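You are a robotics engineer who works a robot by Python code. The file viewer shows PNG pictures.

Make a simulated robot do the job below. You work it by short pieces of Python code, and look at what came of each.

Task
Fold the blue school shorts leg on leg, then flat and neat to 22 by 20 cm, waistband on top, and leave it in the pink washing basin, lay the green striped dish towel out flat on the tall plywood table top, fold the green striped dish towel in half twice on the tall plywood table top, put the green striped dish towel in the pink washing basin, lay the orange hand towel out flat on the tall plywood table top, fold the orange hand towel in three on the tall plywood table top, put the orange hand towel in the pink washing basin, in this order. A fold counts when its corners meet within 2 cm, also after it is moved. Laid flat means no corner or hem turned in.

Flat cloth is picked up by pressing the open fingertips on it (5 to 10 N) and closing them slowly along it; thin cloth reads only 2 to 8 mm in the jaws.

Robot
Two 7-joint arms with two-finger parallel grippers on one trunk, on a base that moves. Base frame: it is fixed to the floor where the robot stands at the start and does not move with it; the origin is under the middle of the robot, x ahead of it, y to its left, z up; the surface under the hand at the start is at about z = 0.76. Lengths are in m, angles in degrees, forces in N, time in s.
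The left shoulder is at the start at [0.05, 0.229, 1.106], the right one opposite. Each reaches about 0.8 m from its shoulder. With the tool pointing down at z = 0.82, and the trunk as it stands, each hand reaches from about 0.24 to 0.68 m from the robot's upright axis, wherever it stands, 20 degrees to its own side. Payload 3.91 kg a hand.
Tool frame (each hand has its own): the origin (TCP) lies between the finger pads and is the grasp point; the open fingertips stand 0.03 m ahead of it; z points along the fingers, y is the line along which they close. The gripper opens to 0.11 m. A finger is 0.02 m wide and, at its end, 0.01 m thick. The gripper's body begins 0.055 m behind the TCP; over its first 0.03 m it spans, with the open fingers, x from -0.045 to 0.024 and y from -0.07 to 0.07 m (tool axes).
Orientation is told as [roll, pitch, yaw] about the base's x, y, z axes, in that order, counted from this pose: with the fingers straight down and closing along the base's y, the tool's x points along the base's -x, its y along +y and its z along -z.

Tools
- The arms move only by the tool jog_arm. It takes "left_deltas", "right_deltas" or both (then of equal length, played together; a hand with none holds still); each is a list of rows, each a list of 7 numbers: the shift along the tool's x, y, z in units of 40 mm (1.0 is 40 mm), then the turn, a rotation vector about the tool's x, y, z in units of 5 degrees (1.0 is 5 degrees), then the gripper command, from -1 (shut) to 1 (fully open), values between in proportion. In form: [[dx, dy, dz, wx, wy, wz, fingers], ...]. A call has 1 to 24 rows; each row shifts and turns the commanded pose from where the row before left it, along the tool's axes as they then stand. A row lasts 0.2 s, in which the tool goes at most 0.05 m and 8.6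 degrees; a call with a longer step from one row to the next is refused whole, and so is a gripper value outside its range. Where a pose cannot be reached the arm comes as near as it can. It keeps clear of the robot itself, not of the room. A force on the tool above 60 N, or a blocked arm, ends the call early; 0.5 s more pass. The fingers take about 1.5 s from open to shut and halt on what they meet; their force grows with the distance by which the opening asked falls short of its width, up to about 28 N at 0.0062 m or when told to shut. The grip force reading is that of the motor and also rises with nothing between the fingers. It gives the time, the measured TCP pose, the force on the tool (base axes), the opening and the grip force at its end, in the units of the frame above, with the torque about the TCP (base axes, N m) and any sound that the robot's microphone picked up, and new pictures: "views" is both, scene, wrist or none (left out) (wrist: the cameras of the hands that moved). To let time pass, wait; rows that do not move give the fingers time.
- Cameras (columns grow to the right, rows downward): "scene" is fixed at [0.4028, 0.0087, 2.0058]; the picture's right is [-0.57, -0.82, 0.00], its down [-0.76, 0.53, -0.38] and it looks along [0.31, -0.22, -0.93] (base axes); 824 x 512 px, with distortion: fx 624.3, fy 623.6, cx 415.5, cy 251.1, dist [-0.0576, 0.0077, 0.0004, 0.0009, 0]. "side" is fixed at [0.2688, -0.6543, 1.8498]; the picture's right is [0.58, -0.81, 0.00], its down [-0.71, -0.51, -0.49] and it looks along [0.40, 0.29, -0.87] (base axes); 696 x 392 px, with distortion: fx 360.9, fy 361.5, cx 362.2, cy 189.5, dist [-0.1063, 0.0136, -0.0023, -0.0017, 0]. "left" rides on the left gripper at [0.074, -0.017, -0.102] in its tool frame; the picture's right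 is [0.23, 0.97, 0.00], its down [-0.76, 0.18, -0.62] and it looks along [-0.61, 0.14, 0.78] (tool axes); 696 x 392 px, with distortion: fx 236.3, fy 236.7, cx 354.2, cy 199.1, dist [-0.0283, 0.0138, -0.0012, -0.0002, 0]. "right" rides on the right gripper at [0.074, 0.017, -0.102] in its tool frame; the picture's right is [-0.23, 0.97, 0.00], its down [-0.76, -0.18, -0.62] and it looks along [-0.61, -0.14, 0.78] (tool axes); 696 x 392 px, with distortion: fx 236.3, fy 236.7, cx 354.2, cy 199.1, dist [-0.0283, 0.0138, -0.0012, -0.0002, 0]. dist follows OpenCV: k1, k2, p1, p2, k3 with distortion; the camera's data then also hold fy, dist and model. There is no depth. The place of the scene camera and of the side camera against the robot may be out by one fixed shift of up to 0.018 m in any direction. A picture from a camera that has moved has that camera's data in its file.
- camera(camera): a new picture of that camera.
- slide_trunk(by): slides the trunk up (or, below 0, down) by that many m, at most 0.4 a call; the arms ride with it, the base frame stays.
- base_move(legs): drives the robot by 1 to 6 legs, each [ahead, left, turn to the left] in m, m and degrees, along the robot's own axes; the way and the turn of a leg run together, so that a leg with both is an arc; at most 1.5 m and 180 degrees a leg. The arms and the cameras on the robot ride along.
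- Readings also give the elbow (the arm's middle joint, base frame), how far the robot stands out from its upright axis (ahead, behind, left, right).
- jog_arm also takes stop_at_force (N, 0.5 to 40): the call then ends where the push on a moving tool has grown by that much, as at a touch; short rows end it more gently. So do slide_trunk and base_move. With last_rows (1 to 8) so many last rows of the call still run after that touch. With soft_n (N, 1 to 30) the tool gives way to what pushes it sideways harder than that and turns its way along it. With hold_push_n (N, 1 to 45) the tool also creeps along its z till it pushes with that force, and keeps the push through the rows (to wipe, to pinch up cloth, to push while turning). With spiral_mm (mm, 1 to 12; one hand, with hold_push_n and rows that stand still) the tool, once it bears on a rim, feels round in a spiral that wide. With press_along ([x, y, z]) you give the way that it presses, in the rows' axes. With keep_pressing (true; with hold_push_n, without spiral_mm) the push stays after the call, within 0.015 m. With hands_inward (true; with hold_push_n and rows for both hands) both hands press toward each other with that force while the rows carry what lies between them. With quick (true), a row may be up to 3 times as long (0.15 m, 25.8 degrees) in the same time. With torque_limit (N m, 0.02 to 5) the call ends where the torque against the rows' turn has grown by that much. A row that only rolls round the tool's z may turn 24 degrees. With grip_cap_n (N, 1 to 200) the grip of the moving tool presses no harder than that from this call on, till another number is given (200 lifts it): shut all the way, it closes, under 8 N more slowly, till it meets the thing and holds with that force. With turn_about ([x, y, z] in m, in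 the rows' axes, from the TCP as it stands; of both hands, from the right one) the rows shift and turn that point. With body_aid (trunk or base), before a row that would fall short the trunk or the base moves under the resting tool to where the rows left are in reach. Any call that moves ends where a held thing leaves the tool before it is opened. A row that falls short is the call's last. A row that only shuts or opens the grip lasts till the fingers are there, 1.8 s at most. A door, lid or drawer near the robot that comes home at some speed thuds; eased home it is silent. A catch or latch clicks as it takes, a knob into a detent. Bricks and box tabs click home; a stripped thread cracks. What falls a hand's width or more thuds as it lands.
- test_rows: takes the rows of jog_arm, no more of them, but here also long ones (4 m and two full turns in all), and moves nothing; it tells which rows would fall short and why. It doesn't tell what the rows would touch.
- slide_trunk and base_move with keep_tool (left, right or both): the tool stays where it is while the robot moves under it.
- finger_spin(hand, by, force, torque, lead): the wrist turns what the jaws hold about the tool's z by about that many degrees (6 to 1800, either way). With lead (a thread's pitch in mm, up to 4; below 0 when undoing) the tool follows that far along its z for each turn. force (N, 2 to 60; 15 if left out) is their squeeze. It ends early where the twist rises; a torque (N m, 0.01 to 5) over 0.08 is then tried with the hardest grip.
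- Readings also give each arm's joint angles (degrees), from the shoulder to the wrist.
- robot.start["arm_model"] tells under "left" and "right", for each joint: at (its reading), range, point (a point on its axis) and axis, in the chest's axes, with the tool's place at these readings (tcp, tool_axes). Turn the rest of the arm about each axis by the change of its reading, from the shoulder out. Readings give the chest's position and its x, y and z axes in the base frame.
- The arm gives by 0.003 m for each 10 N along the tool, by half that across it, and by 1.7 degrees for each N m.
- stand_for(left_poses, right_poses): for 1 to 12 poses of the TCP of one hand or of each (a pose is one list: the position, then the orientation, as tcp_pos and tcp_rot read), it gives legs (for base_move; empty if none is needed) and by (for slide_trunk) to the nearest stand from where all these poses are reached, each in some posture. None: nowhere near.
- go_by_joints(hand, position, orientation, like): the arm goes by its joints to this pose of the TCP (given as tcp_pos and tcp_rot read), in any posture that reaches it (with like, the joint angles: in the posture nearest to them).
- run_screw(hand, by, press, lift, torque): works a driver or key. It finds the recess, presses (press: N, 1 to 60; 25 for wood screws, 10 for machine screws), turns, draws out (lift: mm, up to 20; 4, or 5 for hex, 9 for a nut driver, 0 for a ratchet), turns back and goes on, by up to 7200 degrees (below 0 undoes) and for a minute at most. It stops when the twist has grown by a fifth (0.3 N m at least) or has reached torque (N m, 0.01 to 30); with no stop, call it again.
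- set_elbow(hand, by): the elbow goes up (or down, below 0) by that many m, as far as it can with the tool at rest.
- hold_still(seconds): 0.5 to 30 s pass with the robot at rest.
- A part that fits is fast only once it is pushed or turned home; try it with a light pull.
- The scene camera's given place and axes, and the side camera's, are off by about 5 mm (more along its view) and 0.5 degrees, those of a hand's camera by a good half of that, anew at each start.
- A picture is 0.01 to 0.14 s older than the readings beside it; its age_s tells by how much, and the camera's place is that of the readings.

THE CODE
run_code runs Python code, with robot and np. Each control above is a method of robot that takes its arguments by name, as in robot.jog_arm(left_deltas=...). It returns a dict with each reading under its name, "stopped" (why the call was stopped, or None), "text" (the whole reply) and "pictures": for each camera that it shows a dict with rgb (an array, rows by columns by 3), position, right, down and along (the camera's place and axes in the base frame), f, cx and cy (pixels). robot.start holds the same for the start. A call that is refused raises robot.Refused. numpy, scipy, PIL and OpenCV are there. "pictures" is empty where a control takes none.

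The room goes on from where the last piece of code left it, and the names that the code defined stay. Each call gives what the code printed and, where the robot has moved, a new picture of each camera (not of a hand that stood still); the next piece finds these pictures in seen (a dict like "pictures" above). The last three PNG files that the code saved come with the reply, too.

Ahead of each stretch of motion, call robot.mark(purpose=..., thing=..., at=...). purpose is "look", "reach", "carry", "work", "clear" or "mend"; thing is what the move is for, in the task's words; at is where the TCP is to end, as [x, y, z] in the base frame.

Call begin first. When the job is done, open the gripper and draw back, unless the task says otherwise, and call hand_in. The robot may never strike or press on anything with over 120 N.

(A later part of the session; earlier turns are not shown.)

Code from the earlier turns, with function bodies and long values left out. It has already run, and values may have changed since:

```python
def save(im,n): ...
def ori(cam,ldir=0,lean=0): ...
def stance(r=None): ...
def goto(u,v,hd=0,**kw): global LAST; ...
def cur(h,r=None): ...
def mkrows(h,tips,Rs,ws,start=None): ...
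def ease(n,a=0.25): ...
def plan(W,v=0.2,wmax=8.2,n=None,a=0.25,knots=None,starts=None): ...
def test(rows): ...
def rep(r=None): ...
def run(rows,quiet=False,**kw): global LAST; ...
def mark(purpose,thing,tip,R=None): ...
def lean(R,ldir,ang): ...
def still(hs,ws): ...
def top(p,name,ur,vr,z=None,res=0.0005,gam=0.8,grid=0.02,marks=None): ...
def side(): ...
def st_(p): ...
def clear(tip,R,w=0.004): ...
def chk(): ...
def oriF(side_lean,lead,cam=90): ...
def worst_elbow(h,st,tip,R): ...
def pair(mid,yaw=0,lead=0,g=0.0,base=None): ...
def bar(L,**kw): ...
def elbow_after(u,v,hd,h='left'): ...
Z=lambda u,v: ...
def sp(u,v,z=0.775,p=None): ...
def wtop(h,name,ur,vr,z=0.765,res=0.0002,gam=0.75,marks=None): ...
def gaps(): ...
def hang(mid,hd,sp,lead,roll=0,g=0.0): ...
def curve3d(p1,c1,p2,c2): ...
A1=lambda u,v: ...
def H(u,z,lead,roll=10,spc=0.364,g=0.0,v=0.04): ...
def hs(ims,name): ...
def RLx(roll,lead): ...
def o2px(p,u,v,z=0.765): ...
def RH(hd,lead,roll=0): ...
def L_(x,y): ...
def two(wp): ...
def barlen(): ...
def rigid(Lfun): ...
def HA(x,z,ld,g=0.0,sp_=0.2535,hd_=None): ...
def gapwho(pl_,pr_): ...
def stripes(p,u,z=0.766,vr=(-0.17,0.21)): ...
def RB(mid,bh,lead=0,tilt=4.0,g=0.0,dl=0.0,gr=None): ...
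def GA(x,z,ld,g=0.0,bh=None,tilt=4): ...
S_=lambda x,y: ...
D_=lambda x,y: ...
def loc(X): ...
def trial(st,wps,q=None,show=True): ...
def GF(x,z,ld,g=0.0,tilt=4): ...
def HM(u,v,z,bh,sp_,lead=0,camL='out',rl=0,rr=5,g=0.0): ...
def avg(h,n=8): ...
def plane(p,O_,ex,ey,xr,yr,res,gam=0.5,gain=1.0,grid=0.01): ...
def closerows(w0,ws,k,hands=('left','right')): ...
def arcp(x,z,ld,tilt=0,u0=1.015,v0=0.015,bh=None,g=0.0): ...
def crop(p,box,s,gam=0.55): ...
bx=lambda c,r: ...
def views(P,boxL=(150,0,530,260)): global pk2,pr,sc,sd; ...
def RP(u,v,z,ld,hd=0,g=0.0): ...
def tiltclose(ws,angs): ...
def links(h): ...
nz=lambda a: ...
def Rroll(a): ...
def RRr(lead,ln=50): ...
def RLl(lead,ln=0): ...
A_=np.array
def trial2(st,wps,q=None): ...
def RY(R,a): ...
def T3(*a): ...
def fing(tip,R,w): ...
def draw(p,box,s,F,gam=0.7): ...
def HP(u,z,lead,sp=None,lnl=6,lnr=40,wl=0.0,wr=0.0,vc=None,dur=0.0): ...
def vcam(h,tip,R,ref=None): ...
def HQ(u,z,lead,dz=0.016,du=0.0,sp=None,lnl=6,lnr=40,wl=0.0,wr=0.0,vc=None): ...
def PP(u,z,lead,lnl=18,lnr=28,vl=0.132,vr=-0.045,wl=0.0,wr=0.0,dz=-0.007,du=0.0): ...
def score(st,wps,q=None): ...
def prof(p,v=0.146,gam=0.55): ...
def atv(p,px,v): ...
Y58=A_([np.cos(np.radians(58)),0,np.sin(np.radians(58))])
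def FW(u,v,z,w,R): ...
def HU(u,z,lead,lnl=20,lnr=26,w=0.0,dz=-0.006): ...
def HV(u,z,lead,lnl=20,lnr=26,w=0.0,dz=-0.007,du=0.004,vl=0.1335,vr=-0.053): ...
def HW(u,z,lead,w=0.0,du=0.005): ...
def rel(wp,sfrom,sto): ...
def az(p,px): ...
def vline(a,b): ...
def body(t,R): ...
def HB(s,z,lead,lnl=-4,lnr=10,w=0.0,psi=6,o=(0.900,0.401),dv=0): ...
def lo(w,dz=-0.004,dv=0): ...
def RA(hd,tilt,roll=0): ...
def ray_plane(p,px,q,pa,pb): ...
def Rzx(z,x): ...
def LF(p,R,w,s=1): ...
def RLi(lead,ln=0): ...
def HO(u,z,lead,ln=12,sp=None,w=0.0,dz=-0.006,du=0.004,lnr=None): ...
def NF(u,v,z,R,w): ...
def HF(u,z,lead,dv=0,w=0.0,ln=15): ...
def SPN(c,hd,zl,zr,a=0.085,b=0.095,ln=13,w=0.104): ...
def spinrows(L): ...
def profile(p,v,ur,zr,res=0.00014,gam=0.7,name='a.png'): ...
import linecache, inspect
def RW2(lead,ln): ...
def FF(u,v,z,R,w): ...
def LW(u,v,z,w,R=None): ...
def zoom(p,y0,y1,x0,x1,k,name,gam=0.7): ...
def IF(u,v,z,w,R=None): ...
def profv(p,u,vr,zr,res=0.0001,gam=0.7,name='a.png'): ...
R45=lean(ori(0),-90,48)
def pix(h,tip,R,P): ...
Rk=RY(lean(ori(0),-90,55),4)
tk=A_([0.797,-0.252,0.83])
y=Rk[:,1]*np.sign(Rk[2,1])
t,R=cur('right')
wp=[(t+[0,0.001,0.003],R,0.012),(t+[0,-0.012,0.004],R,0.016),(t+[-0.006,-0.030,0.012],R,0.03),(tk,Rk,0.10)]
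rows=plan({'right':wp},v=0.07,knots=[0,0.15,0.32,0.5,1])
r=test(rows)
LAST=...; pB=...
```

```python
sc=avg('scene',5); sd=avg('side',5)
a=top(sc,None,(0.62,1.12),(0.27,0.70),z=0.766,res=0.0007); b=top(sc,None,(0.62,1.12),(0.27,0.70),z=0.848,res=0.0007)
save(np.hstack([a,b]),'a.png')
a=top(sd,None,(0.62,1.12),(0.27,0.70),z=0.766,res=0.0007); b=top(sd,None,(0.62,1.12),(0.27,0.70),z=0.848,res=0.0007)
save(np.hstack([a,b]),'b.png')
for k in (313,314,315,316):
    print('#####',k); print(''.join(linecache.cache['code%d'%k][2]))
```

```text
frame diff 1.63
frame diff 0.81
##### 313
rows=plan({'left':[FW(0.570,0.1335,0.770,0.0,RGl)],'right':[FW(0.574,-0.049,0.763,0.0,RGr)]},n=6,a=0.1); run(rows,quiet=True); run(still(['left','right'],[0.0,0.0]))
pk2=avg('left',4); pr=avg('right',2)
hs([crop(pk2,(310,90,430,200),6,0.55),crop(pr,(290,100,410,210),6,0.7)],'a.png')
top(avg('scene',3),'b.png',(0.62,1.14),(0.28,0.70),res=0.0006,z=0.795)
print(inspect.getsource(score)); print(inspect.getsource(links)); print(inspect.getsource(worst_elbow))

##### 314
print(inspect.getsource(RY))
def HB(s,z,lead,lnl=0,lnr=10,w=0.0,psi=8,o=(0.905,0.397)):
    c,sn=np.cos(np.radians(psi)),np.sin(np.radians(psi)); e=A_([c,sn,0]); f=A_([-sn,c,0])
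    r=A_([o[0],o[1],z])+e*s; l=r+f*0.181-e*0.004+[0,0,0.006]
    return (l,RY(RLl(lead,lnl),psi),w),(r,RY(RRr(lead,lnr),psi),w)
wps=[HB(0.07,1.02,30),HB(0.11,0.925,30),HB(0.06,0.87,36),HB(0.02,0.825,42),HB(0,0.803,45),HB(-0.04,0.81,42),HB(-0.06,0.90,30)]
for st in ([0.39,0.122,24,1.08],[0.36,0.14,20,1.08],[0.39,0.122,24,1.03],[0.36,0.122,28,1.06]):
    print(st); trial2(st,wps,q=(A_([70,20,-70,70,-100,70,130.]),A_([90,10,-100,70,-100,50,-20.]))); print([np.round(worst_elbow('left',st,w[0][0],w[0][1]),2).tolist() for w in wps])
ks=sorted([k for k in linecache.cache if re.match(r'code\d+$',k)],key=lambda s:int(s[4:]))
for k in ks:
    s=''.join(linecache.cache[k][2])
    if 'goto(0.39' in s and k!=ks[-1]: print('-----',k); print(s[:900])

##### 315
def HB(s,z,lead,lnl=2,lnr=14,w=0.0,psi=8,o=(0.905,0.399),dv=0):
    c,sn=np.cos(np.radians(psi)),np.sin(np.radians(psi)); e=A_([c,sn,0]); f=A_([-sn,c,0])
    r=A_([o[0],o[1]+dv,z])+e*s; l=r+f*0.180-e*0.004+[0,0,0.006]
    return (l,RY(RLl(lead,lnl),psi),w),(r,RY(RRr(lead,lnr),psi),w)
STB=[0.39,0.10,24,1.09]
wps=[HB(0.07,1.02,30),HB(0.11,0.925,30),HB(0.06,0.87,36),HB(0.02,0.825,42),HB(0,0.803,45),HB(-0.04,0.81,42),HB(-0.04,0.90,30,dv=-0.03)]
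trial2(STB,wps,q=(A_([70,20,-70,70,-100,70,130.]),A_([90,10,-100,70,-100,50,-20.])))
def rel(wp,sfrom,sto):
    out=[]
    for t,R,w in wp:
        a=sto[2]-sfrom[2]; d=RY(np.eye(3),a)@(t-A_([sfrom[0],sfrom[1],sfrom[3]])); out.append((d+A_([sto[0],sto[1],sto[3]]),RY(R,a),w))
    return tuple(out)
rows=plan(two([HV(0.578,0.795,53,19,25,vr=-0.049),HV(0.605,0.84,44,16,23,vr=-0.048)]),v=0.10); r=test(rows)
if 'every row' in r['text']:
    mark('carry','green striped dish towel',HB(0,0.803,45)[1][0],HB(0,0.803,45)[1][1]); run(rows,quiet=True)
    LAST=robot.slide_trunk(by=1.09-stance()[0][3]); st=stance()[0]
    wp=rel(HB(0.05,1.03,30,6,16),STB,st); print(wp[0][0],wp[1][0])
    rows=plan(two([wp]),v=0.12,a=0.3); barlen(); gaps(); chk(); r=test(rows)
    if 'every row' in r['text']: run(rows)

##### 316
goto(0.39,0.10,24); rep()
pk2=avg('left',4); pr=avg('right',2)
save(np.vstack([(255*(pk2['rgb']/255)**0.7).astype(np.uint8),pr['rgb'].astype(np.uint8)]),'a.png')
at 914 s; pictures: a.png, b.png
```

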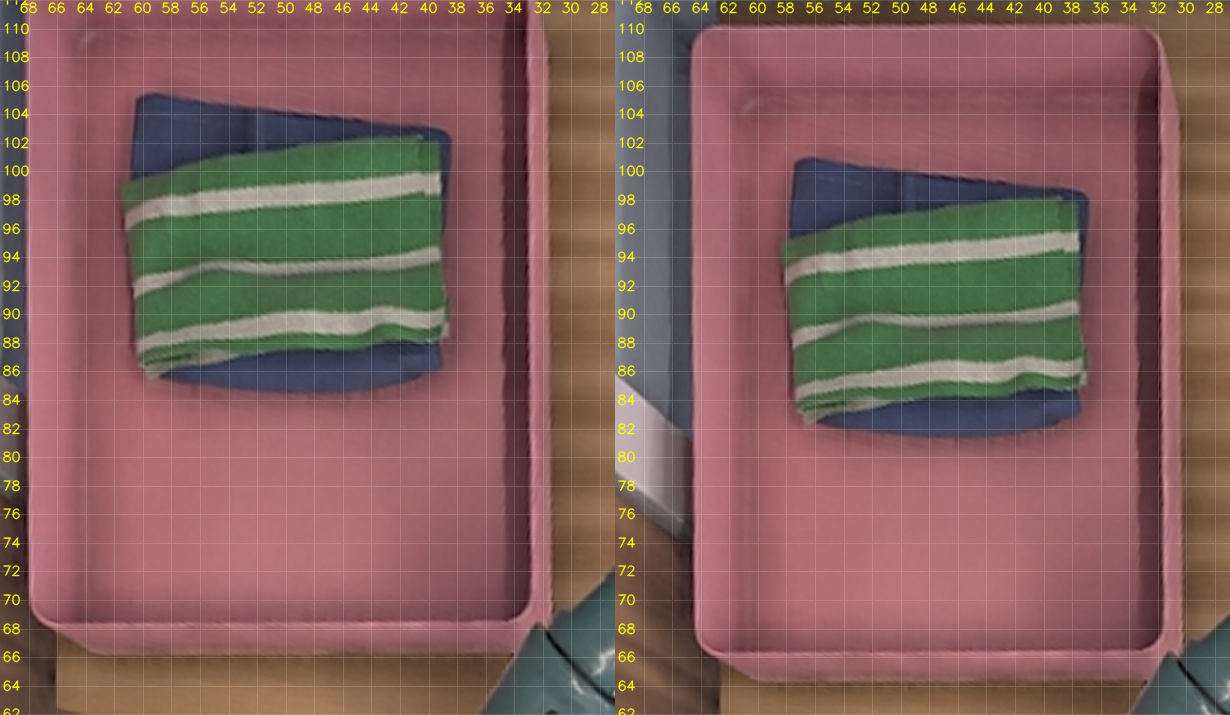

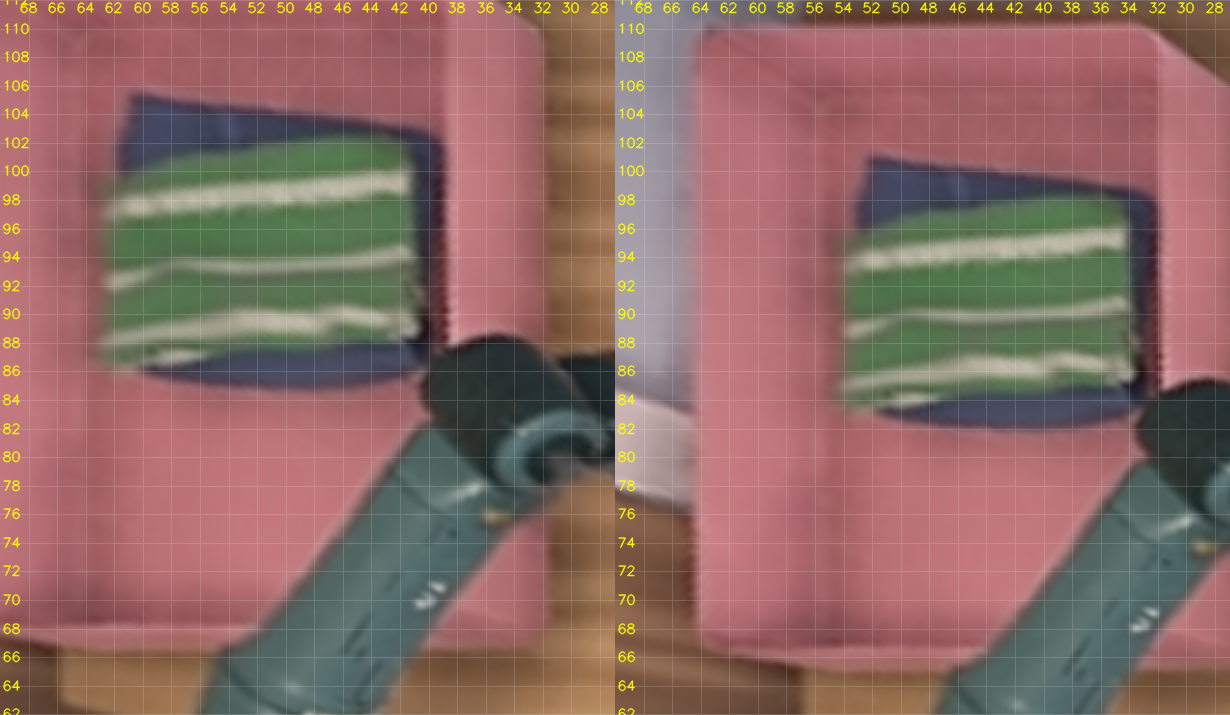

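```python
Rl,Rr=RLi(12,6),RRr(12,6)
W={'left':[NF(0.762,0.042,0.825,RLi(14,10),0.06),NF(0.762,0.036,0.80,Rl,0.06),NF(0.762,0.035,0.780,Rl,0.06)],
   'right':[(A_([0.795,-0.215,0.835]),lean(ori(40),-90,28),0.08),NF(0.785,-0.177,0.795,Rr,0.06),NF(0.785,-0.175,0.773,Rr,0.06)]}
rows=plan(W,v=0.12,a=0.25); gaps(); r=test(rows); print(len(rows['left']))
if 'every row' in r['text']:
    mark('reach','orange hand towel',W['right'][-1][0],Rr)
    run(rows)
    run(still(['left','right'],[0.06]*5),hold_push_n=5,keep_pressing=True)
    top(avg('scene',3),'b.png',(0.55,0.92),(-0.26,0.12),z=0.768,res=0.0005)
```

```text
gap min 0.031 ik err 0.0 end q [109.  24. -99.  74. -78.  81. -40.] [ 109.   23. -101.   69.  -77.   80.  -46.]
17 rows: every row is in reach
17
left tip [0.7922 0.0347 0.7864] z [ 0.21 -0.1  -0.97] x [-0.02 -0.99  0.1 ] w 0.0612 gf 0.4 F [-1.   1.1 -0.1] q [109, 23, -98, 74, -79, 82, -40] elb [0.54 0.27 0.97]
right tip [ 0.8147 -0.1752  0.779 ] z [ 0.21  0.1  -0.97] x [-0.02  0.99  0.1 ] w 0.0615 gf 0.0 F [0.2 0.2 0.7] q [108, 23, -101, 68, -77, 80, -46] elb [ 0.54 -0.39  0.97]
stance [ 0.2123 -0.0593  0.0226  0.8833] t 918.2 stopped None
["left joints allow a turn about the tool's z of: [130.0, -230.0]", "right joints allow a turn about the tool's z of: [220.0, -120.0]", 'stops so far: 1']
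left tip [0.7929 0.0341 0.7816] z [ 0.21 -0.1  -0.97] x [-0.02 -0.99  0.1 ] w 0.0581 gf 0.0 F [-1.7  1.3  2.7] q [108, 23, -98, 74, -79, 81, -40] elb [0.54 0.27 0.97]
right tip [ 0.8154 -0.1749  0.7741] z [ 0.2   0.1  -0.97] x [-0.02  0.99  0.1 ] w 0.0615 gf 0.1 F [ 0.2 -0.3  3. ] q [108, 23, -101, 68, -77, 80, -46] elb [ 0.54 -0.39  0.97]
stance [ 0.2119 -0.0593  0.028   0.8833] t 919.7 stopped None
["left joints allow a turn about the tool's z of: [130.0, -230.0]", "right joints allow a turn about the tool's z of: [220.0, -120.0]", 'stops so far: 1']
frame diff 1.63
at 920 s; pictures: scene, right, left, side, b.png
```

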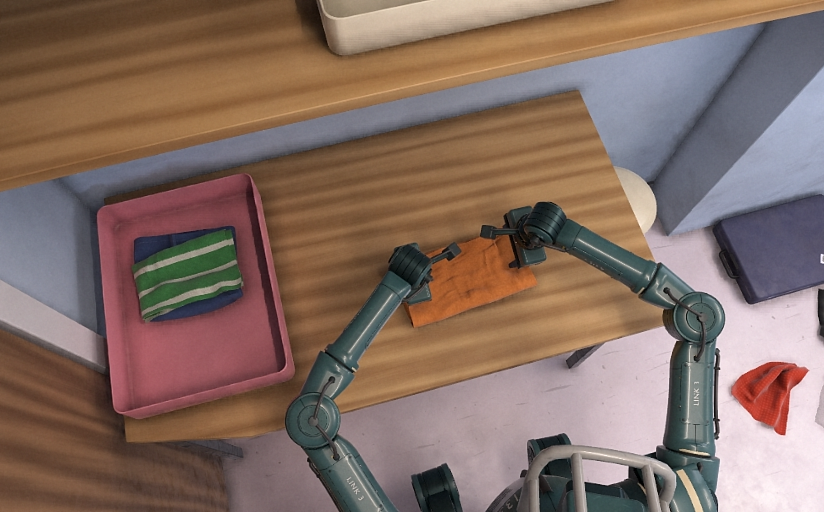

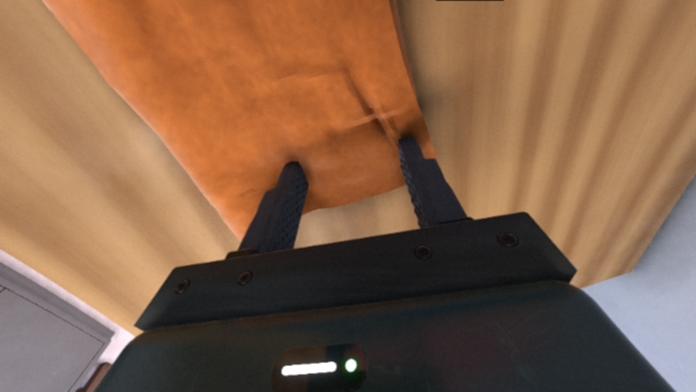

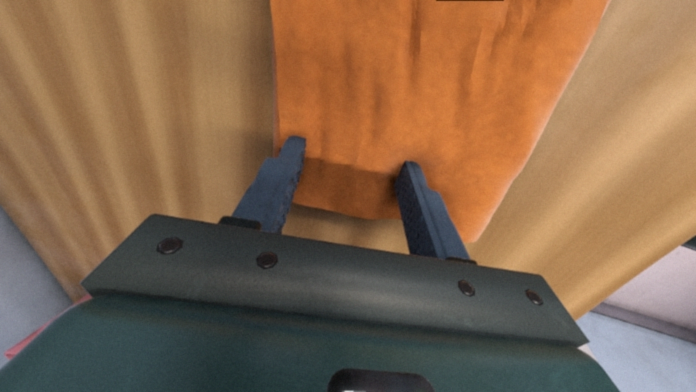

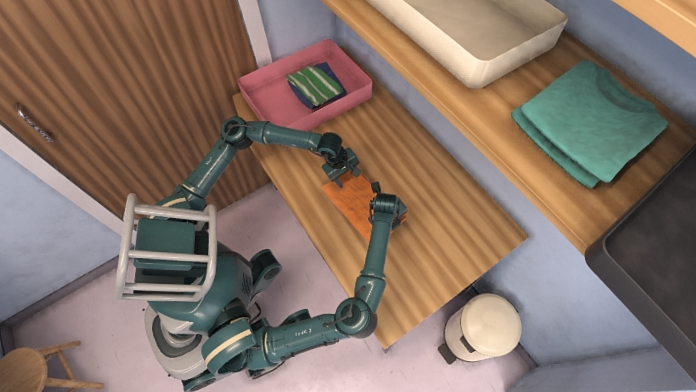

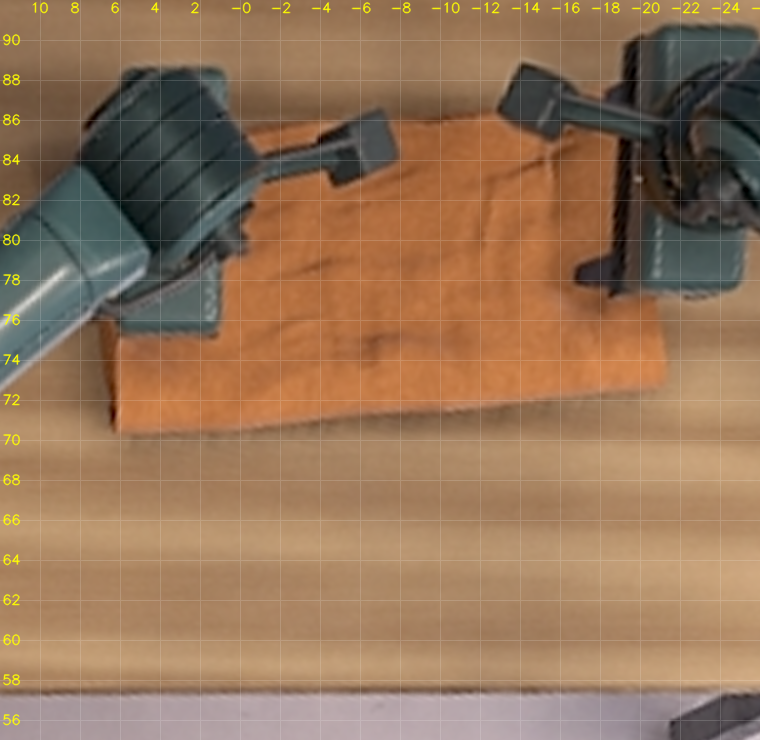

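```python
tl,Rl_=cur('left'); tr_,Rr_=cur('right')
s=ease(5,0.3)
rows={'left':mkrows('left',A_([tl+[-0.013*x,0,0] for x in s]),A_([Rl_]*len(s)),[0.06]*len(s)),'right':mkrows('right',A_([tr_+[-0.0325*x,-0.001*x,0] for x in s]),A_([Rr_]*len(s)),[0.06]*len(s))}
mark('work','orange hand towel',tr_+[-0.18,0,0],Rr_)
run(rows,hold_push_n=5,keep_pressing=True)
if not LAST['stopped']:
    goto(0.065,-0.0593,0); rep()
    top(avg('scene',4),'b.png',(0.50,0.80),(-0.26,0.12),z=0.765,res=0.0004)
```

```text
left tip [0.7819 0.0334 0.7808] z [ 0.21 -0.11 -0.97] x [-0.02 -0.99  0.1 ] w 0.0598 gf 0.0 F [1.3 0.9 5.2] q [108, 25, -98, 78, -79, 81, -38] elb [0.54 0.28 0.97]
right tip [ 0.785  -0.1749  0.7727] z [ 0.21  0.1  -0.97] x [-0.02  0.99  0.1 ] w 0.0609 gf 0.1 F [ 2.8 -0.1  7.2] q [109, 28, -101, 79, -78, 79, -40] elb [ 0.53 -0.41  0.97]
stance [ 0.2118 -0.0592  0.028   0.8833] t 921.2 stopped None
["left joints allow a turn about the tool's z of: [130.0, -210.0]", "right joints allow a turn about the tool's z of: [230.0, -130.0]", 'stops so far: 1']
base [-0.147 -0.   ] -0.0 -> [ 0.0673 -0.0592  0.0226  0.8833] None
left tip [0.6357 0.0331 0.7808] z [ 0.2  -0.1  -0.97] x [-0.02 -0.99  0.1 ] w 0.0605 gf 0.1 F [-2.   1.   4.2] q [108, 25, -98, 78, -79, 81, -38] elb [0.39 0.28 0.97]
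right tip [ 0.6385 -0.175   0.7728] z [ 0.2   0.1  -0.97] x [-0.02  0.99  0.1 ] w 0.0615 gf 0.0 F [-1.4 -0.5  7.3] q [110, 28, -102, 79, -78, 79, -40] elb [ 0.39 -0.42  0.97]
stance [ 0.0673 -0.0592  0.0226  0.8833] t 922.9 stopped None
['stops so far: 1']
frame diff 1.62
at 923 s; pictures: scene, right, left, side, b.png
```

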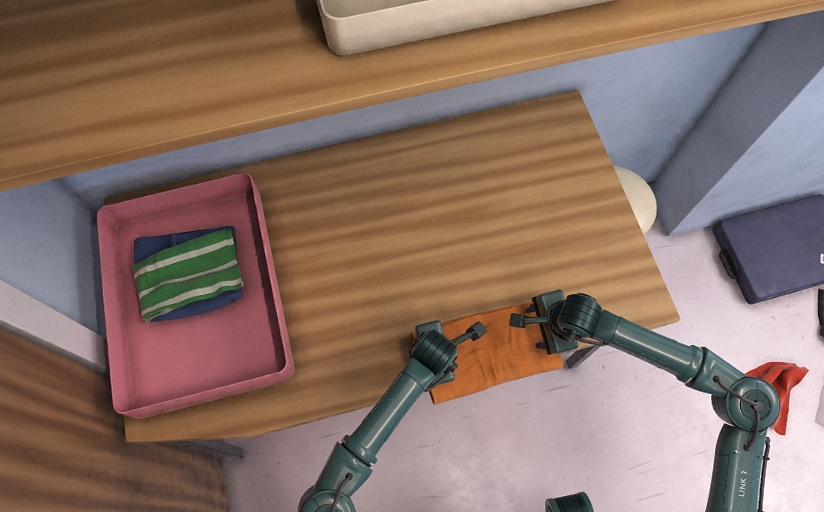

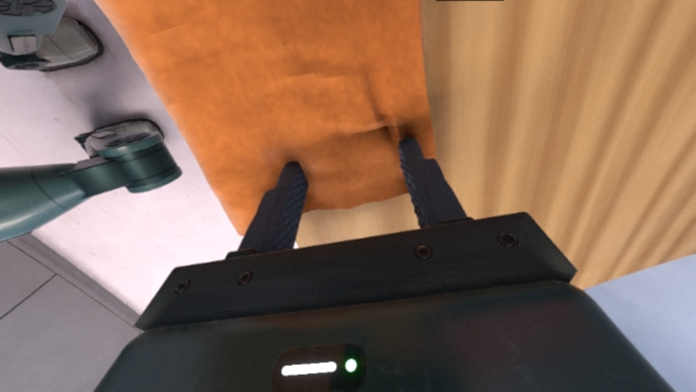

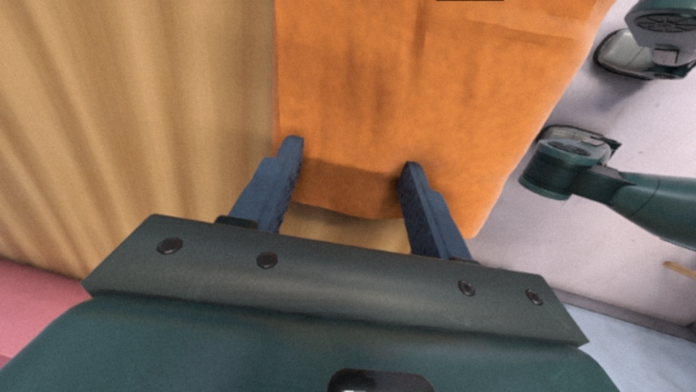

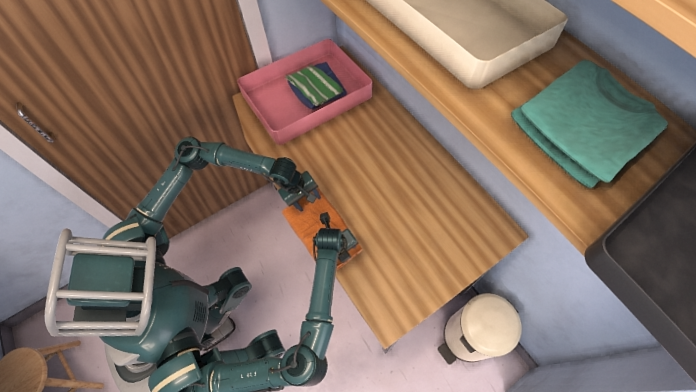

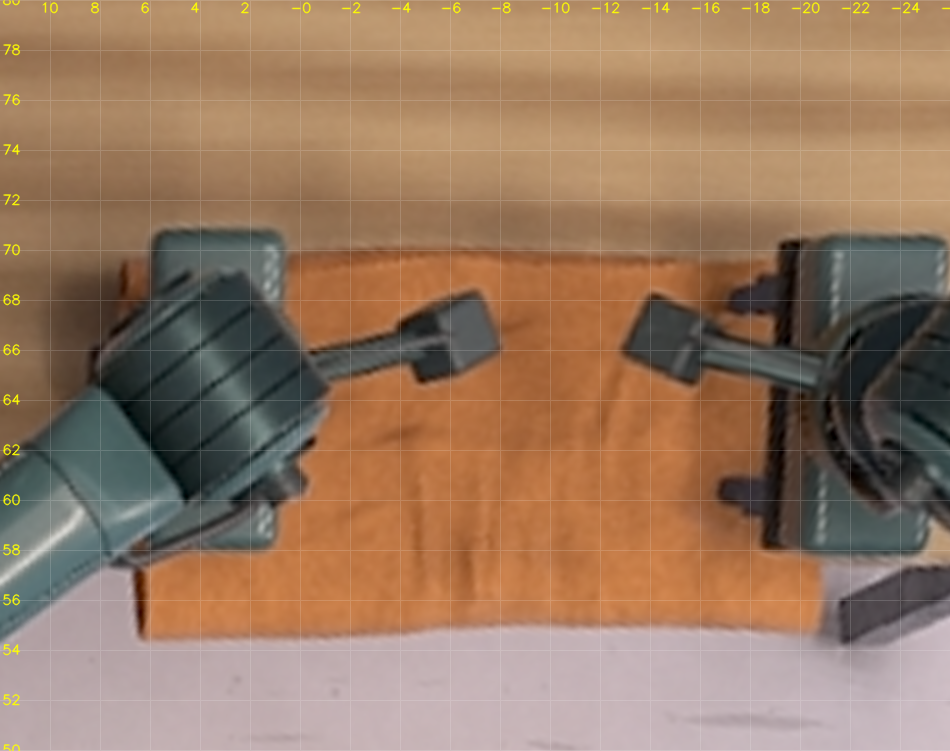

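```python
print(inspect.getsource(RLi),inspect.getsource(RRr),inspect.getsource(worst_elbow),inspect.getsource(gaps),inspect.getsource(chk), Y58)
LNL,LNR=4,11
def HC(u,z,lead,vc=0.481,w=0.0,sp=0.212,du=0.004,dz=0.007):
    return (A_([u-du,vc+sp/2,z+dz]),RLi(lead,LNL),w),(A_([u,vc-sp/2,z]),RRr(lead,LNR),w)
print('grip'); trial2(stance()[0],[HC(0.59,0.81,35,-0.07),HC(0.546,0.755,58,-0.07),HC(0.574,0.763,58,-0.07),HC(0.60,0.86,40,-0.07)])
wps=[HC(0.78,1.0,30),HC(0.815,0.905,35),HC(0.79,0.865,35),HC(0.75,0.825,25),HC(0.725,0.80,12),HC(0.713,0.785,2),HC(0.70,0.80,-2),HC(0.70,0.90,5)]
for st in ([0.26,0.13,22,1.06],[0.24,0.14,24,1.02],[0.22,0.16,20,1.0]):
    print(st); trial2(st,wps,q=(A_([100,25,-98,78,-79,70,-38.]),A_([100,25,-98,78,-79,70,-38.]))); print([np.round(worst_elbow('left',st,w[0][0],w[0][1]),2).tolist() for w in wps])
```

```text
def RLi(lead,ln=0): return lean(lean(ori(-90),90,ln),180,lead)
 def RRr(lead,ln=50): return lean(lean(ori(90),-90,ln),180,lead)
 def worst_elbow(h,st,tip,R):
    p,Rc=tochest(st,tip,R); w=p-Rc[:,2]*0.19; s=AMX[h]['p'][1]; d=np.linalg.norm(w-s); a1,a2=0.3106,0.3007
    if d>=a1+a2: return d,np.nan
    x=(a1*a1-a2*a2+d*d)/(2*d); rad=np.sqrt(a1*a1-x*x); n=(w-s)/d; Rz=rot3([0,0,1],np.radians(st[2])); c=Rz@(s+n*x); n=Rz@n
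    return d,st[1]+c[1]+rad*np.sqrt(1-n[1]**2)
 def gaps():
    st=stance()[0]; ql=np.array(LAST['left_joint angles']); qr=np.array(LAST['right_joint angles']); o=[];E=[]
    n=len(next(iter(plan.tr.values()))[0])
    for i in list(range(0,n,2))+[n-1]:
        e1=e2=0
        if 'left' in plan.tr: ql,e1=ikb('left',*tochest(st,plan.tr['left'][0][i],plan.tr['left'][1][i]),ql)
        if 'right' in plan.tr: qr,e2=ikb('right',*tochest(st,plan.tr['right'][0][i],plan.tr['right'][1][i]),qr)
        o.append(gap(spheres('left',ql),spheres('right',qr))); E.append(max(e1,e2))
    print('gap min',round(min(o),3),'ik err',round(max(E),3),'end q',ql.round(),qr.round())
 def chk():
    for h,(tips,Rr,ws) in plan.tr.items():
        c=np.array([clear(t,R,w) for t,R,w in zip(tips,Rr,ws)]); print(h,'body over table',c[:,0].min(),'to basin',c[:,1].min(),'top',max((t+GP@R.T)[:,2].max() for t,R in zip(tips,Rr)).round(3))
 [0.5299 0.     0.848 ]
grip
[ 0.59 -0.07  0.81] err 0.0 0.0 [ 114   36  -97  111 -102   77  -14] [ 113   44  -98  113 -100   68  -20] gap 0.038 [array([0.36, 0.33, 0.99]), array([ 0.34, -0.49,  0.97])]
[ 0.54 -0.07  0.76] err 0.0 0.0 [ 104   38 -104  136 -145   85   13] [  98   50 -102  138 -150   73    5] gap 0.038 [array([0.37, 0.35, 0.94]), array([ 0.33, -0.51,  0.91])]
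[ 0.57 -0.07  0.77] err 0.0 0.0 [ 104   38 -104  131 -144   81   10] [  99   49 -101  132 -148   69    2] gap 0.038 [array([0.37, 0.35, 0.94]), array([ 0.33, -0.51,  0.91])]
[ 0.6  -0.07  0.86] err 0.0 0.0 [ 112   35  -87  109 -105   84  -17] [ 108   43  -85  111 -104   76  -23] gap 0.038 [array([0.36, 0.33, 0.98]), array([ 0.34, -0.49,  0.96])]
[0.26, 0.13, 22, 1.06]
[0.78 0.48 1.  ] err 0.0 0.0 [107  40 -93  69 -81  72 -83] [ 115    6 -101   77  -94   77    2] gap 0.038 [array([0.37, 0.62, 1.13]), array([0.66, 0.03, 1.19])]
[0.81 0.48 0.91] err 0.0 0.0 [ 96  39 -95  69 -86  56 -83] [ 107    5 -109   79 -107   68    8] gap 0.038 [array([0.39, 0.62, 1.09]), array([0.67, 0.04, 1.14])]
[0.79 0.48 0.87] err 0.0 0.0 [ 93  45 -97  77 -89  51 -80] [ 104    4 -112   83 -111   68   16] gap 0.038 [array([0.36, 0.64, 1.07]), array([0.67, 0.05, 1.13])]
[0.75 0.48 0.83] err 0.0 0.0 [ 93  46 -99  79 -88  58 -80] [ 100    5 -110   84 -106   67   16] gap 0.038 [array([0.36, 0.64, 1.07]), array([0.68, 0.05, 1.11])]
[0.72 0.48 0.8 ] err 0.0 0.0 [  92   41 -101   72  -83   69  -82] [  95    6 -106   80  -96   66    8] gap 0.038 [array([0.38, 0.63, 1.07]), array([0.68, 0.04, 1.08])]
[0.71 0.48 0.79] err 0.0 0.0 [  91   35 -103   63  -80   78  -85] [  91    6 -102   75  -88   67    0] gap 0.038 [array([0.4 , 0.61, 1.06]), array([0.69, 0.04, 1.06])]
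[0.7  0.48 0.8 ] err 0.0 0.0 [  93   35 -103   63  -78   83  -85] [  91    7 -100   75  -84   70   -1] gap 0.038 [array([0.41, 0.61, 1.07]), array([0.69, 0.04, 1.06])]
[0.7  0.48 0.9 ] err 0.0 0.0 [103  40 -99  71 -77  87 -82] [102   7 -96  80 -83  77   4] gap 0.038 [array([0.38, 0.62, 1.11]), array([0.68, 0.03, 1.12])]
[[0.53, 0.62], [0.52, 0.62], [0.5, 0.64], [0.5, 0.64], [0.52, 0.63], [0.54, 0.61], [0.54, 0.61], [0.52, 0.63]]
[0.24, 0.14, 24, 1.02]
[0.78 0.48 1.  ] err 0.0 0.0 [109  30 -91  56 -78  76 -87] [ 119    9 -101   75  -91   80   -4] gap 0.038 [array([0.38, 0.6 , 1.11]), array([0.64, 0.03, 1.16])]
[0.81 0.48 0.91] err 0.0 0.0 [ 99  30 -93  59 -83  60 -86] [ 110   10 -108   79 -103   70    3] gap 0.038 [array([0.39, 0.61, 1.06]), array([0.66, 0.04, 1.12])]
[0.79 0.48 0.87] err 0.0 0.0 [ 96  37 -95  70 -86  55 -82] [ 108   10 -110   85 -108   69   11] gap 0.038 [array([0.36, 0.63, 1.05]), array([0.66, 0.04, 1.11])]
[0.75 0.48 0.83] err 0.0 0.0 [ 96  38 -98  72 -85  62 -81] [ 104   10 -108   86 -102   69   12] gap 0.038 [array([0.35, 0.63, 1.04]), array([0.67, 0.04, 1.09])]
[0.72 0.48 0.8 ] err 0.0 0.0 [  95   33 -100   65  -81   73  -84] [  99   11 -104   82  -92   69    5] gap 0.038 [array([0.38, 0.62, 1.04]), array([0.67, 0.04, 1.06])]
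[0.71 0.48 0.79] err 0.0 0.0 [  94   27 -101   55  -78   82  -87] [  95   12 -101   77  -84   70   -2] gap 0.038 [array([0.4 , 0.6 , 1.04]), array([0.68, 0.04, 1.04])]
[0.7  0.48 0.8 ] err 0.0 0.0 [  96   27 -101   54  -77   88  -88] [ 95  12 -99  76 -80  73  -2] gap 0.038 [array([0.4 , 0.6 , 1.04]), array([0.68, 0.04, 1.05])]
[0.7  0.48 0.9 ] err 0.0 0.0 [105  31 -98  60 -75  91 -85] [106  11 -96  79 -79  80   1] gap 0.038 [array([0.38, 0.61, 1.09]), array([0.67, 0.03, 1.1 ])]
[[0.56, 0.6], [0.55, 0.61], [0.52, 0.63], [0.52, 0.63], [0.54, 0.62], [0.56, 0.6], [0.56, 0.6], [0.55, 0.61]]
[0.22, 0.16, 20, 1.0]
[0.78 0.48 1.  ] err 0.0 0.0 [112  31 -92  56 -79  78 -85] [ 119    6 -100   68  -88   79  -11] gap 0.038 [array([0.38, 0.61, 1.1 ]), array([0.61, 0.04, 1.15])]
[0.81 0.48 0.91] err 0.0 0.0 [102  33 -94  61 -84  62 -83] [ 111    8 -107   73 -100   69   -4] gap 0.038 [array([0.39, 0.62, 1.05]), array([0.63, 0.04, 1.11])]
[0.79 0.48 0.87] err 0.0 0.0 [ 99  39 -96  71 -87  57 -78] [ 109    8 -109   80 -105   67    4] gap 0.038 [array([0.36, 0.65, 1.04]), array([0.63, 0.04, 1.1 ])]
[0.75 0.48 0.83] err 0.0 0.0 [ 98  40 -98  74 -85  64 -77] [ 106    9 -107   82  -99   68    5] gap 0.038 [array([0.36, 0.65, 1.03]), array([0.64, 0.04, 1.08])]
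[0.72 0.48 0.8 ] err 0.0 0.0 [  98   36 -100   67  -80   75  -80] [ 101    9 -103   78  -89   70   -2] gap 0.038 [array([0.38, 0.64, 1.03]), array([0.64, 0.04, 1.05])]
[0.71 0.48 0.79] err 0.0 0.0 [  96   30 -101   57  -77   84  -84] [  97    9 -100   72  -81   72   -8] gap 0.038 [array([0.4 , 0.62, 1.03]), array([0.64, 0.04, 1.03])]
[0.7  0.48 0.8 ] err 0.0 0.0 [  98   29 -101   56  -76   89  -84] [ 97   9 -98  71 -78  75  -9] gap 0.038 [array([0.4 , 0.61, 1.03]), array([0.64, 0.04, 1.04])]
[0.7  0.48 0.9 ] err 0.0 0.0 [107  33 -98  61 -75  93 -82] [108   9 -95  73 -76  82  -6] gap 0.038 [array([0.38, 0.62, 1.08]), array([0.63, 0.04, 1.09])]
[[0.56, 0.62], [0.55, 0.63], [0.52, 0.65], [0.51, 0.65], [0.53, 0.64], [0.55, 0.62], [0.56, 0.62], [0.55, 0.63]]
at 923 s; pictures: none, as the robot has not moved
```

```python
RGi=RLi(58,LNL); RGo=RRr(58,LNR)
tl,Rl_=cur('left'); tr_,Rr_=cur('right')
VL,VR=0.036,-0.176
W={'left':[(tl+[-0.002,0,0.016],Rl_,0.06),(A_([0.585,VL,0.828]),RLi(35,LNL),0.064),(A_([0.528,VL,0.812]),RLi(50,LNL),0.068),(A_([0.530,VL,0.772]),RGi,0.07)],
   'right':[(tr_+[-0.002,0,0.016],Rr_,0.06),(A_([0.588,VR,0.821]),RRr(35,LNR),0.064),(A_([0.532,VR,0.805]),RRr(50,LNR),0.068),(A_([0.534,VR,0.765]),RGo,0.07)]}
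rows=plan(W,v=0.12,a=0.2); gaps(); r=test(rows)
low=[(t-R[:,1]*np.sign(R[0,1])*w/2)[[0,2]].round(3).tolist() for t,R,w in zip(*plan.tr['left'])]; print(low)
if 'every row' in r['text']:
    mark('reach','orange hand towel',[0.574,VR,0.763],RGo); run(rows); pk2=avg('left',5); pr=avg('right',3); sc=avg('scene',4)
    hs([crop(pk2,(270,80,450,240),4,0.7),crop(pr,(270,80,450,240),4,0.8)],'a.png'); top(sc,'c.png',(0.50,0.74),(-0.26,0.12),z=0.768,res=0.0004)
```

```text
gap min 0.026 ik err 0.0 end q [ 110.   37. -108.  138. -142.   85.   17.] [ 105.   50. -106.  140. -148.   73.    9.]
11 rows: every row is in reach
[[0.606, 0.783], [0.602, 0.794], [0.592, 0.803], [0.577, 0.809], [0.561, 0.81], [0.542, 0.806], [0.519, 0.798], [0.506, 0.788], [0.508, 0.772], [0.51, 0.752], [0.511, 0.742]]
left tip [0.5299 0.0362 0.7715] z [ 0.84 -0.07 -0.53] x [-0.06 -1.    0.04] w 0.0707 gf 0.1 F [-1.4  2.4  0.5] q [113, 36, -111, 138, -141, 82, 19] elb [0.36 0.34 0.98]
right tip [ 0.5339 -0.1757  0.7642] z [ 0.83  0.19 -0.52] x [-0.16  0.98  0.1 ] w 0.0704 gf 0.0 F [-0.5 -1.2  4. ] q [108, 49, -110, 140, -147, 72, 11] elb [ 0.33 -0.51  0.95]
stance [ 0.0676 -0.0592  0.028   0.8831] t 925.7 stopped None
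["left joints allow a turn about the tool's z of: [230.0, -190.0]", "right joints allow a turn about the tool's z of: [210.0, -210.0]", 'stops so far: 1']
frame diff 6.0
frame diff 4.42
frame diff 1.62
at 926 s; pictures: scene, right, left, side, a.png, c.png
```

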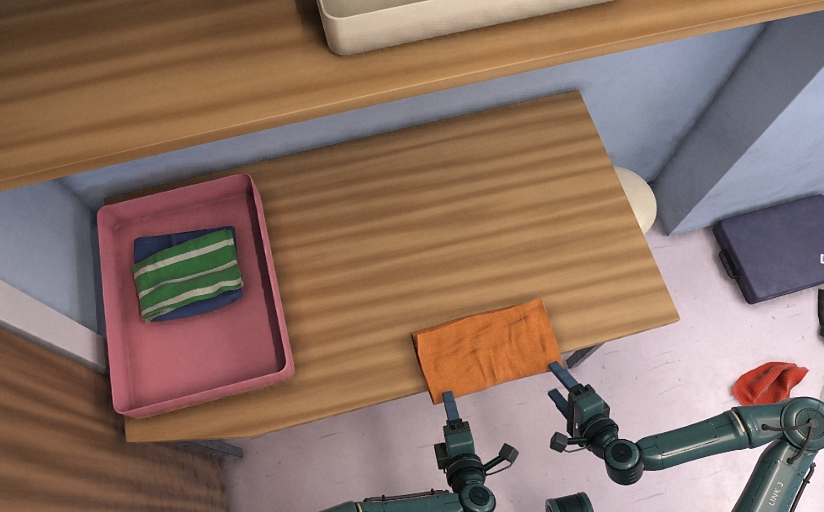

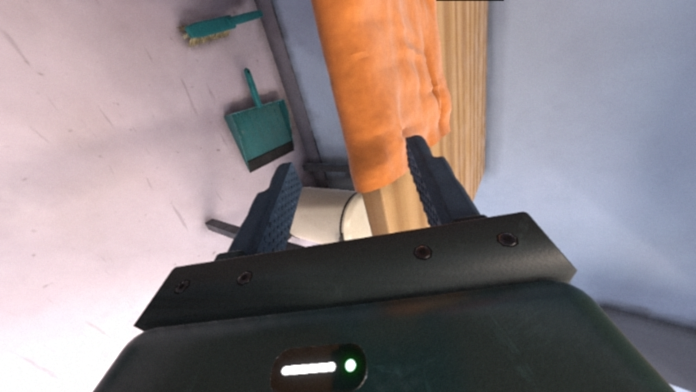

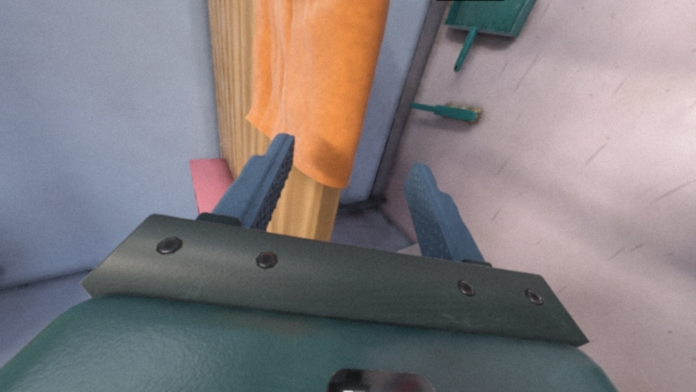

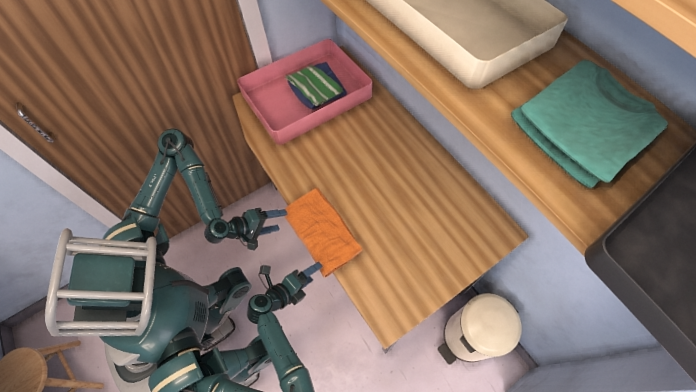

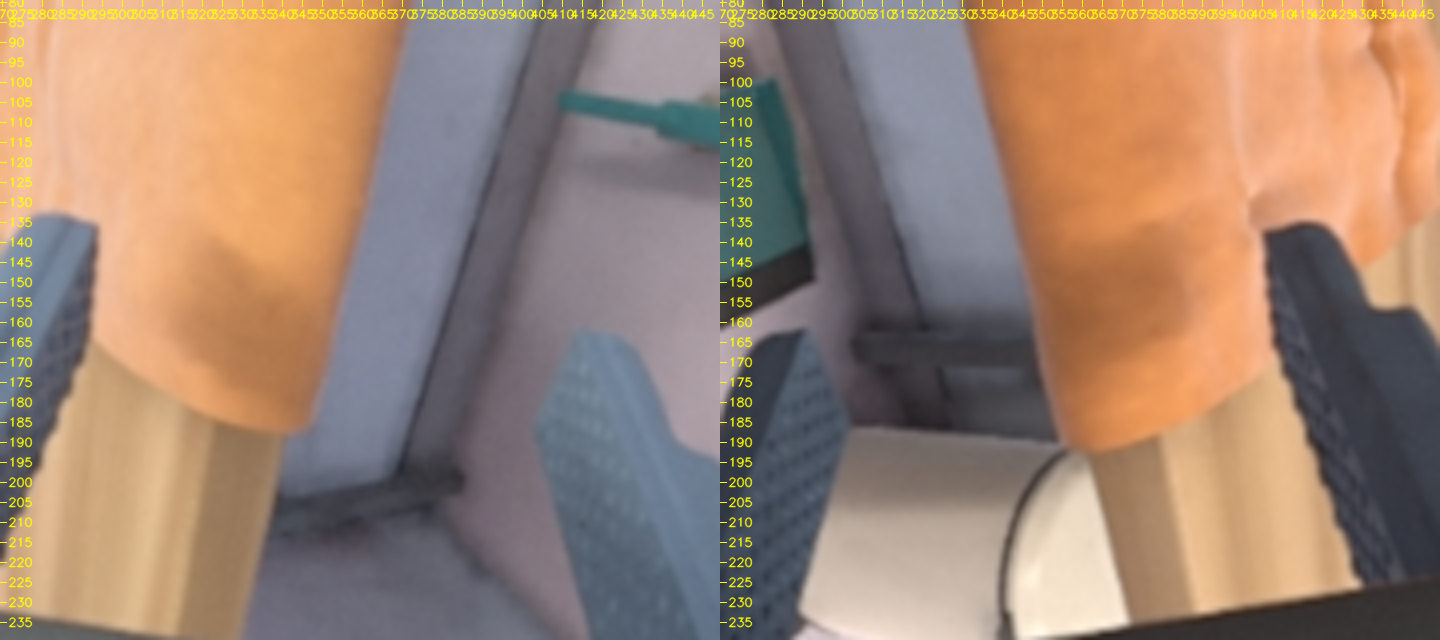

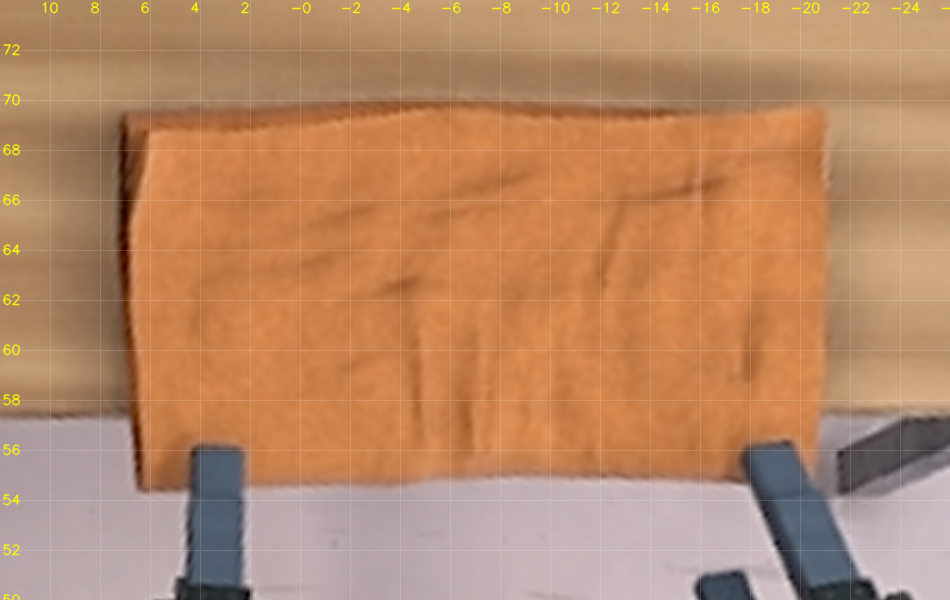

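```python
WL=[FW(0.563,VL,0.730,0.072,RGi),FW(0.5680,VL,0.742,0.060,RGi),FW(0.567,VL,0.754,0.044,RGi),FW(0.568,VL,0.765,0.024,RGi)]
WR=[FW(0.566,VR+0.002,0.723,0.072,RGo),FW(0.5705,VR+0.002,0.735,0.060,RGo),FW(0.570,VR+0.002,0.747,0.044,RGo),FW(0.571,VR+0.002,0.758,0.024,RGo)]
rows=plan({'left':WL,'right':WR},v=0.05,a=0.15); r=test(rows)
if 'every row' in r['text']:
    r=run(rows,stop_at_force=7); pk2=avg('left',3); pr=avg('right',3)
    hs([crop(pk2,(290,100,420,220),5.5,0.7),crop(pr,(290,100,420,220),5.5,0.8)],'a.png')
    top(avg('scene',3),'c.png',(0.50,0.74),(-0.26,0.12),z=0.772,res=0.0004)
```

```text
11 rows: every row is in reach
left tip [0.5748 0.036  0.7758] z [ 0.85 -0.07 -0.53] x [-0.06 -1.    0.04] w 0.0241 gf 0.0 F [-1.4  2.2  0.2] q [112, 36, -112, 130, -141, 76, 14] elb [0.36 0.34 0.98]
right tip [ 0.577  -0.174   0.7684] z [ 0.84  0.19 -0.52] x [-0.16  0.98  0.1 ] w 0.0238 gf 0.0 F [-0.2 -1.3  4.1] q [108, 47, -110, 132, -147, 65, 8] elb [ 0.33 -0.5   0.95]
stance [ 0.0675 -0.0592  0.028   0.8845] t 929.3 stopped None
["left joints allow a turn about the tool's z of: [220.0, -200.0]", "right joints allow a turn about the tool's z of: [220.0, -210.0]", 'stops so far: 1']
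frame diff 5.32
frame diff 1.51
frame diff 1.62
at 929 s; pictures: scene, right, left, side, a.png, c.png
```

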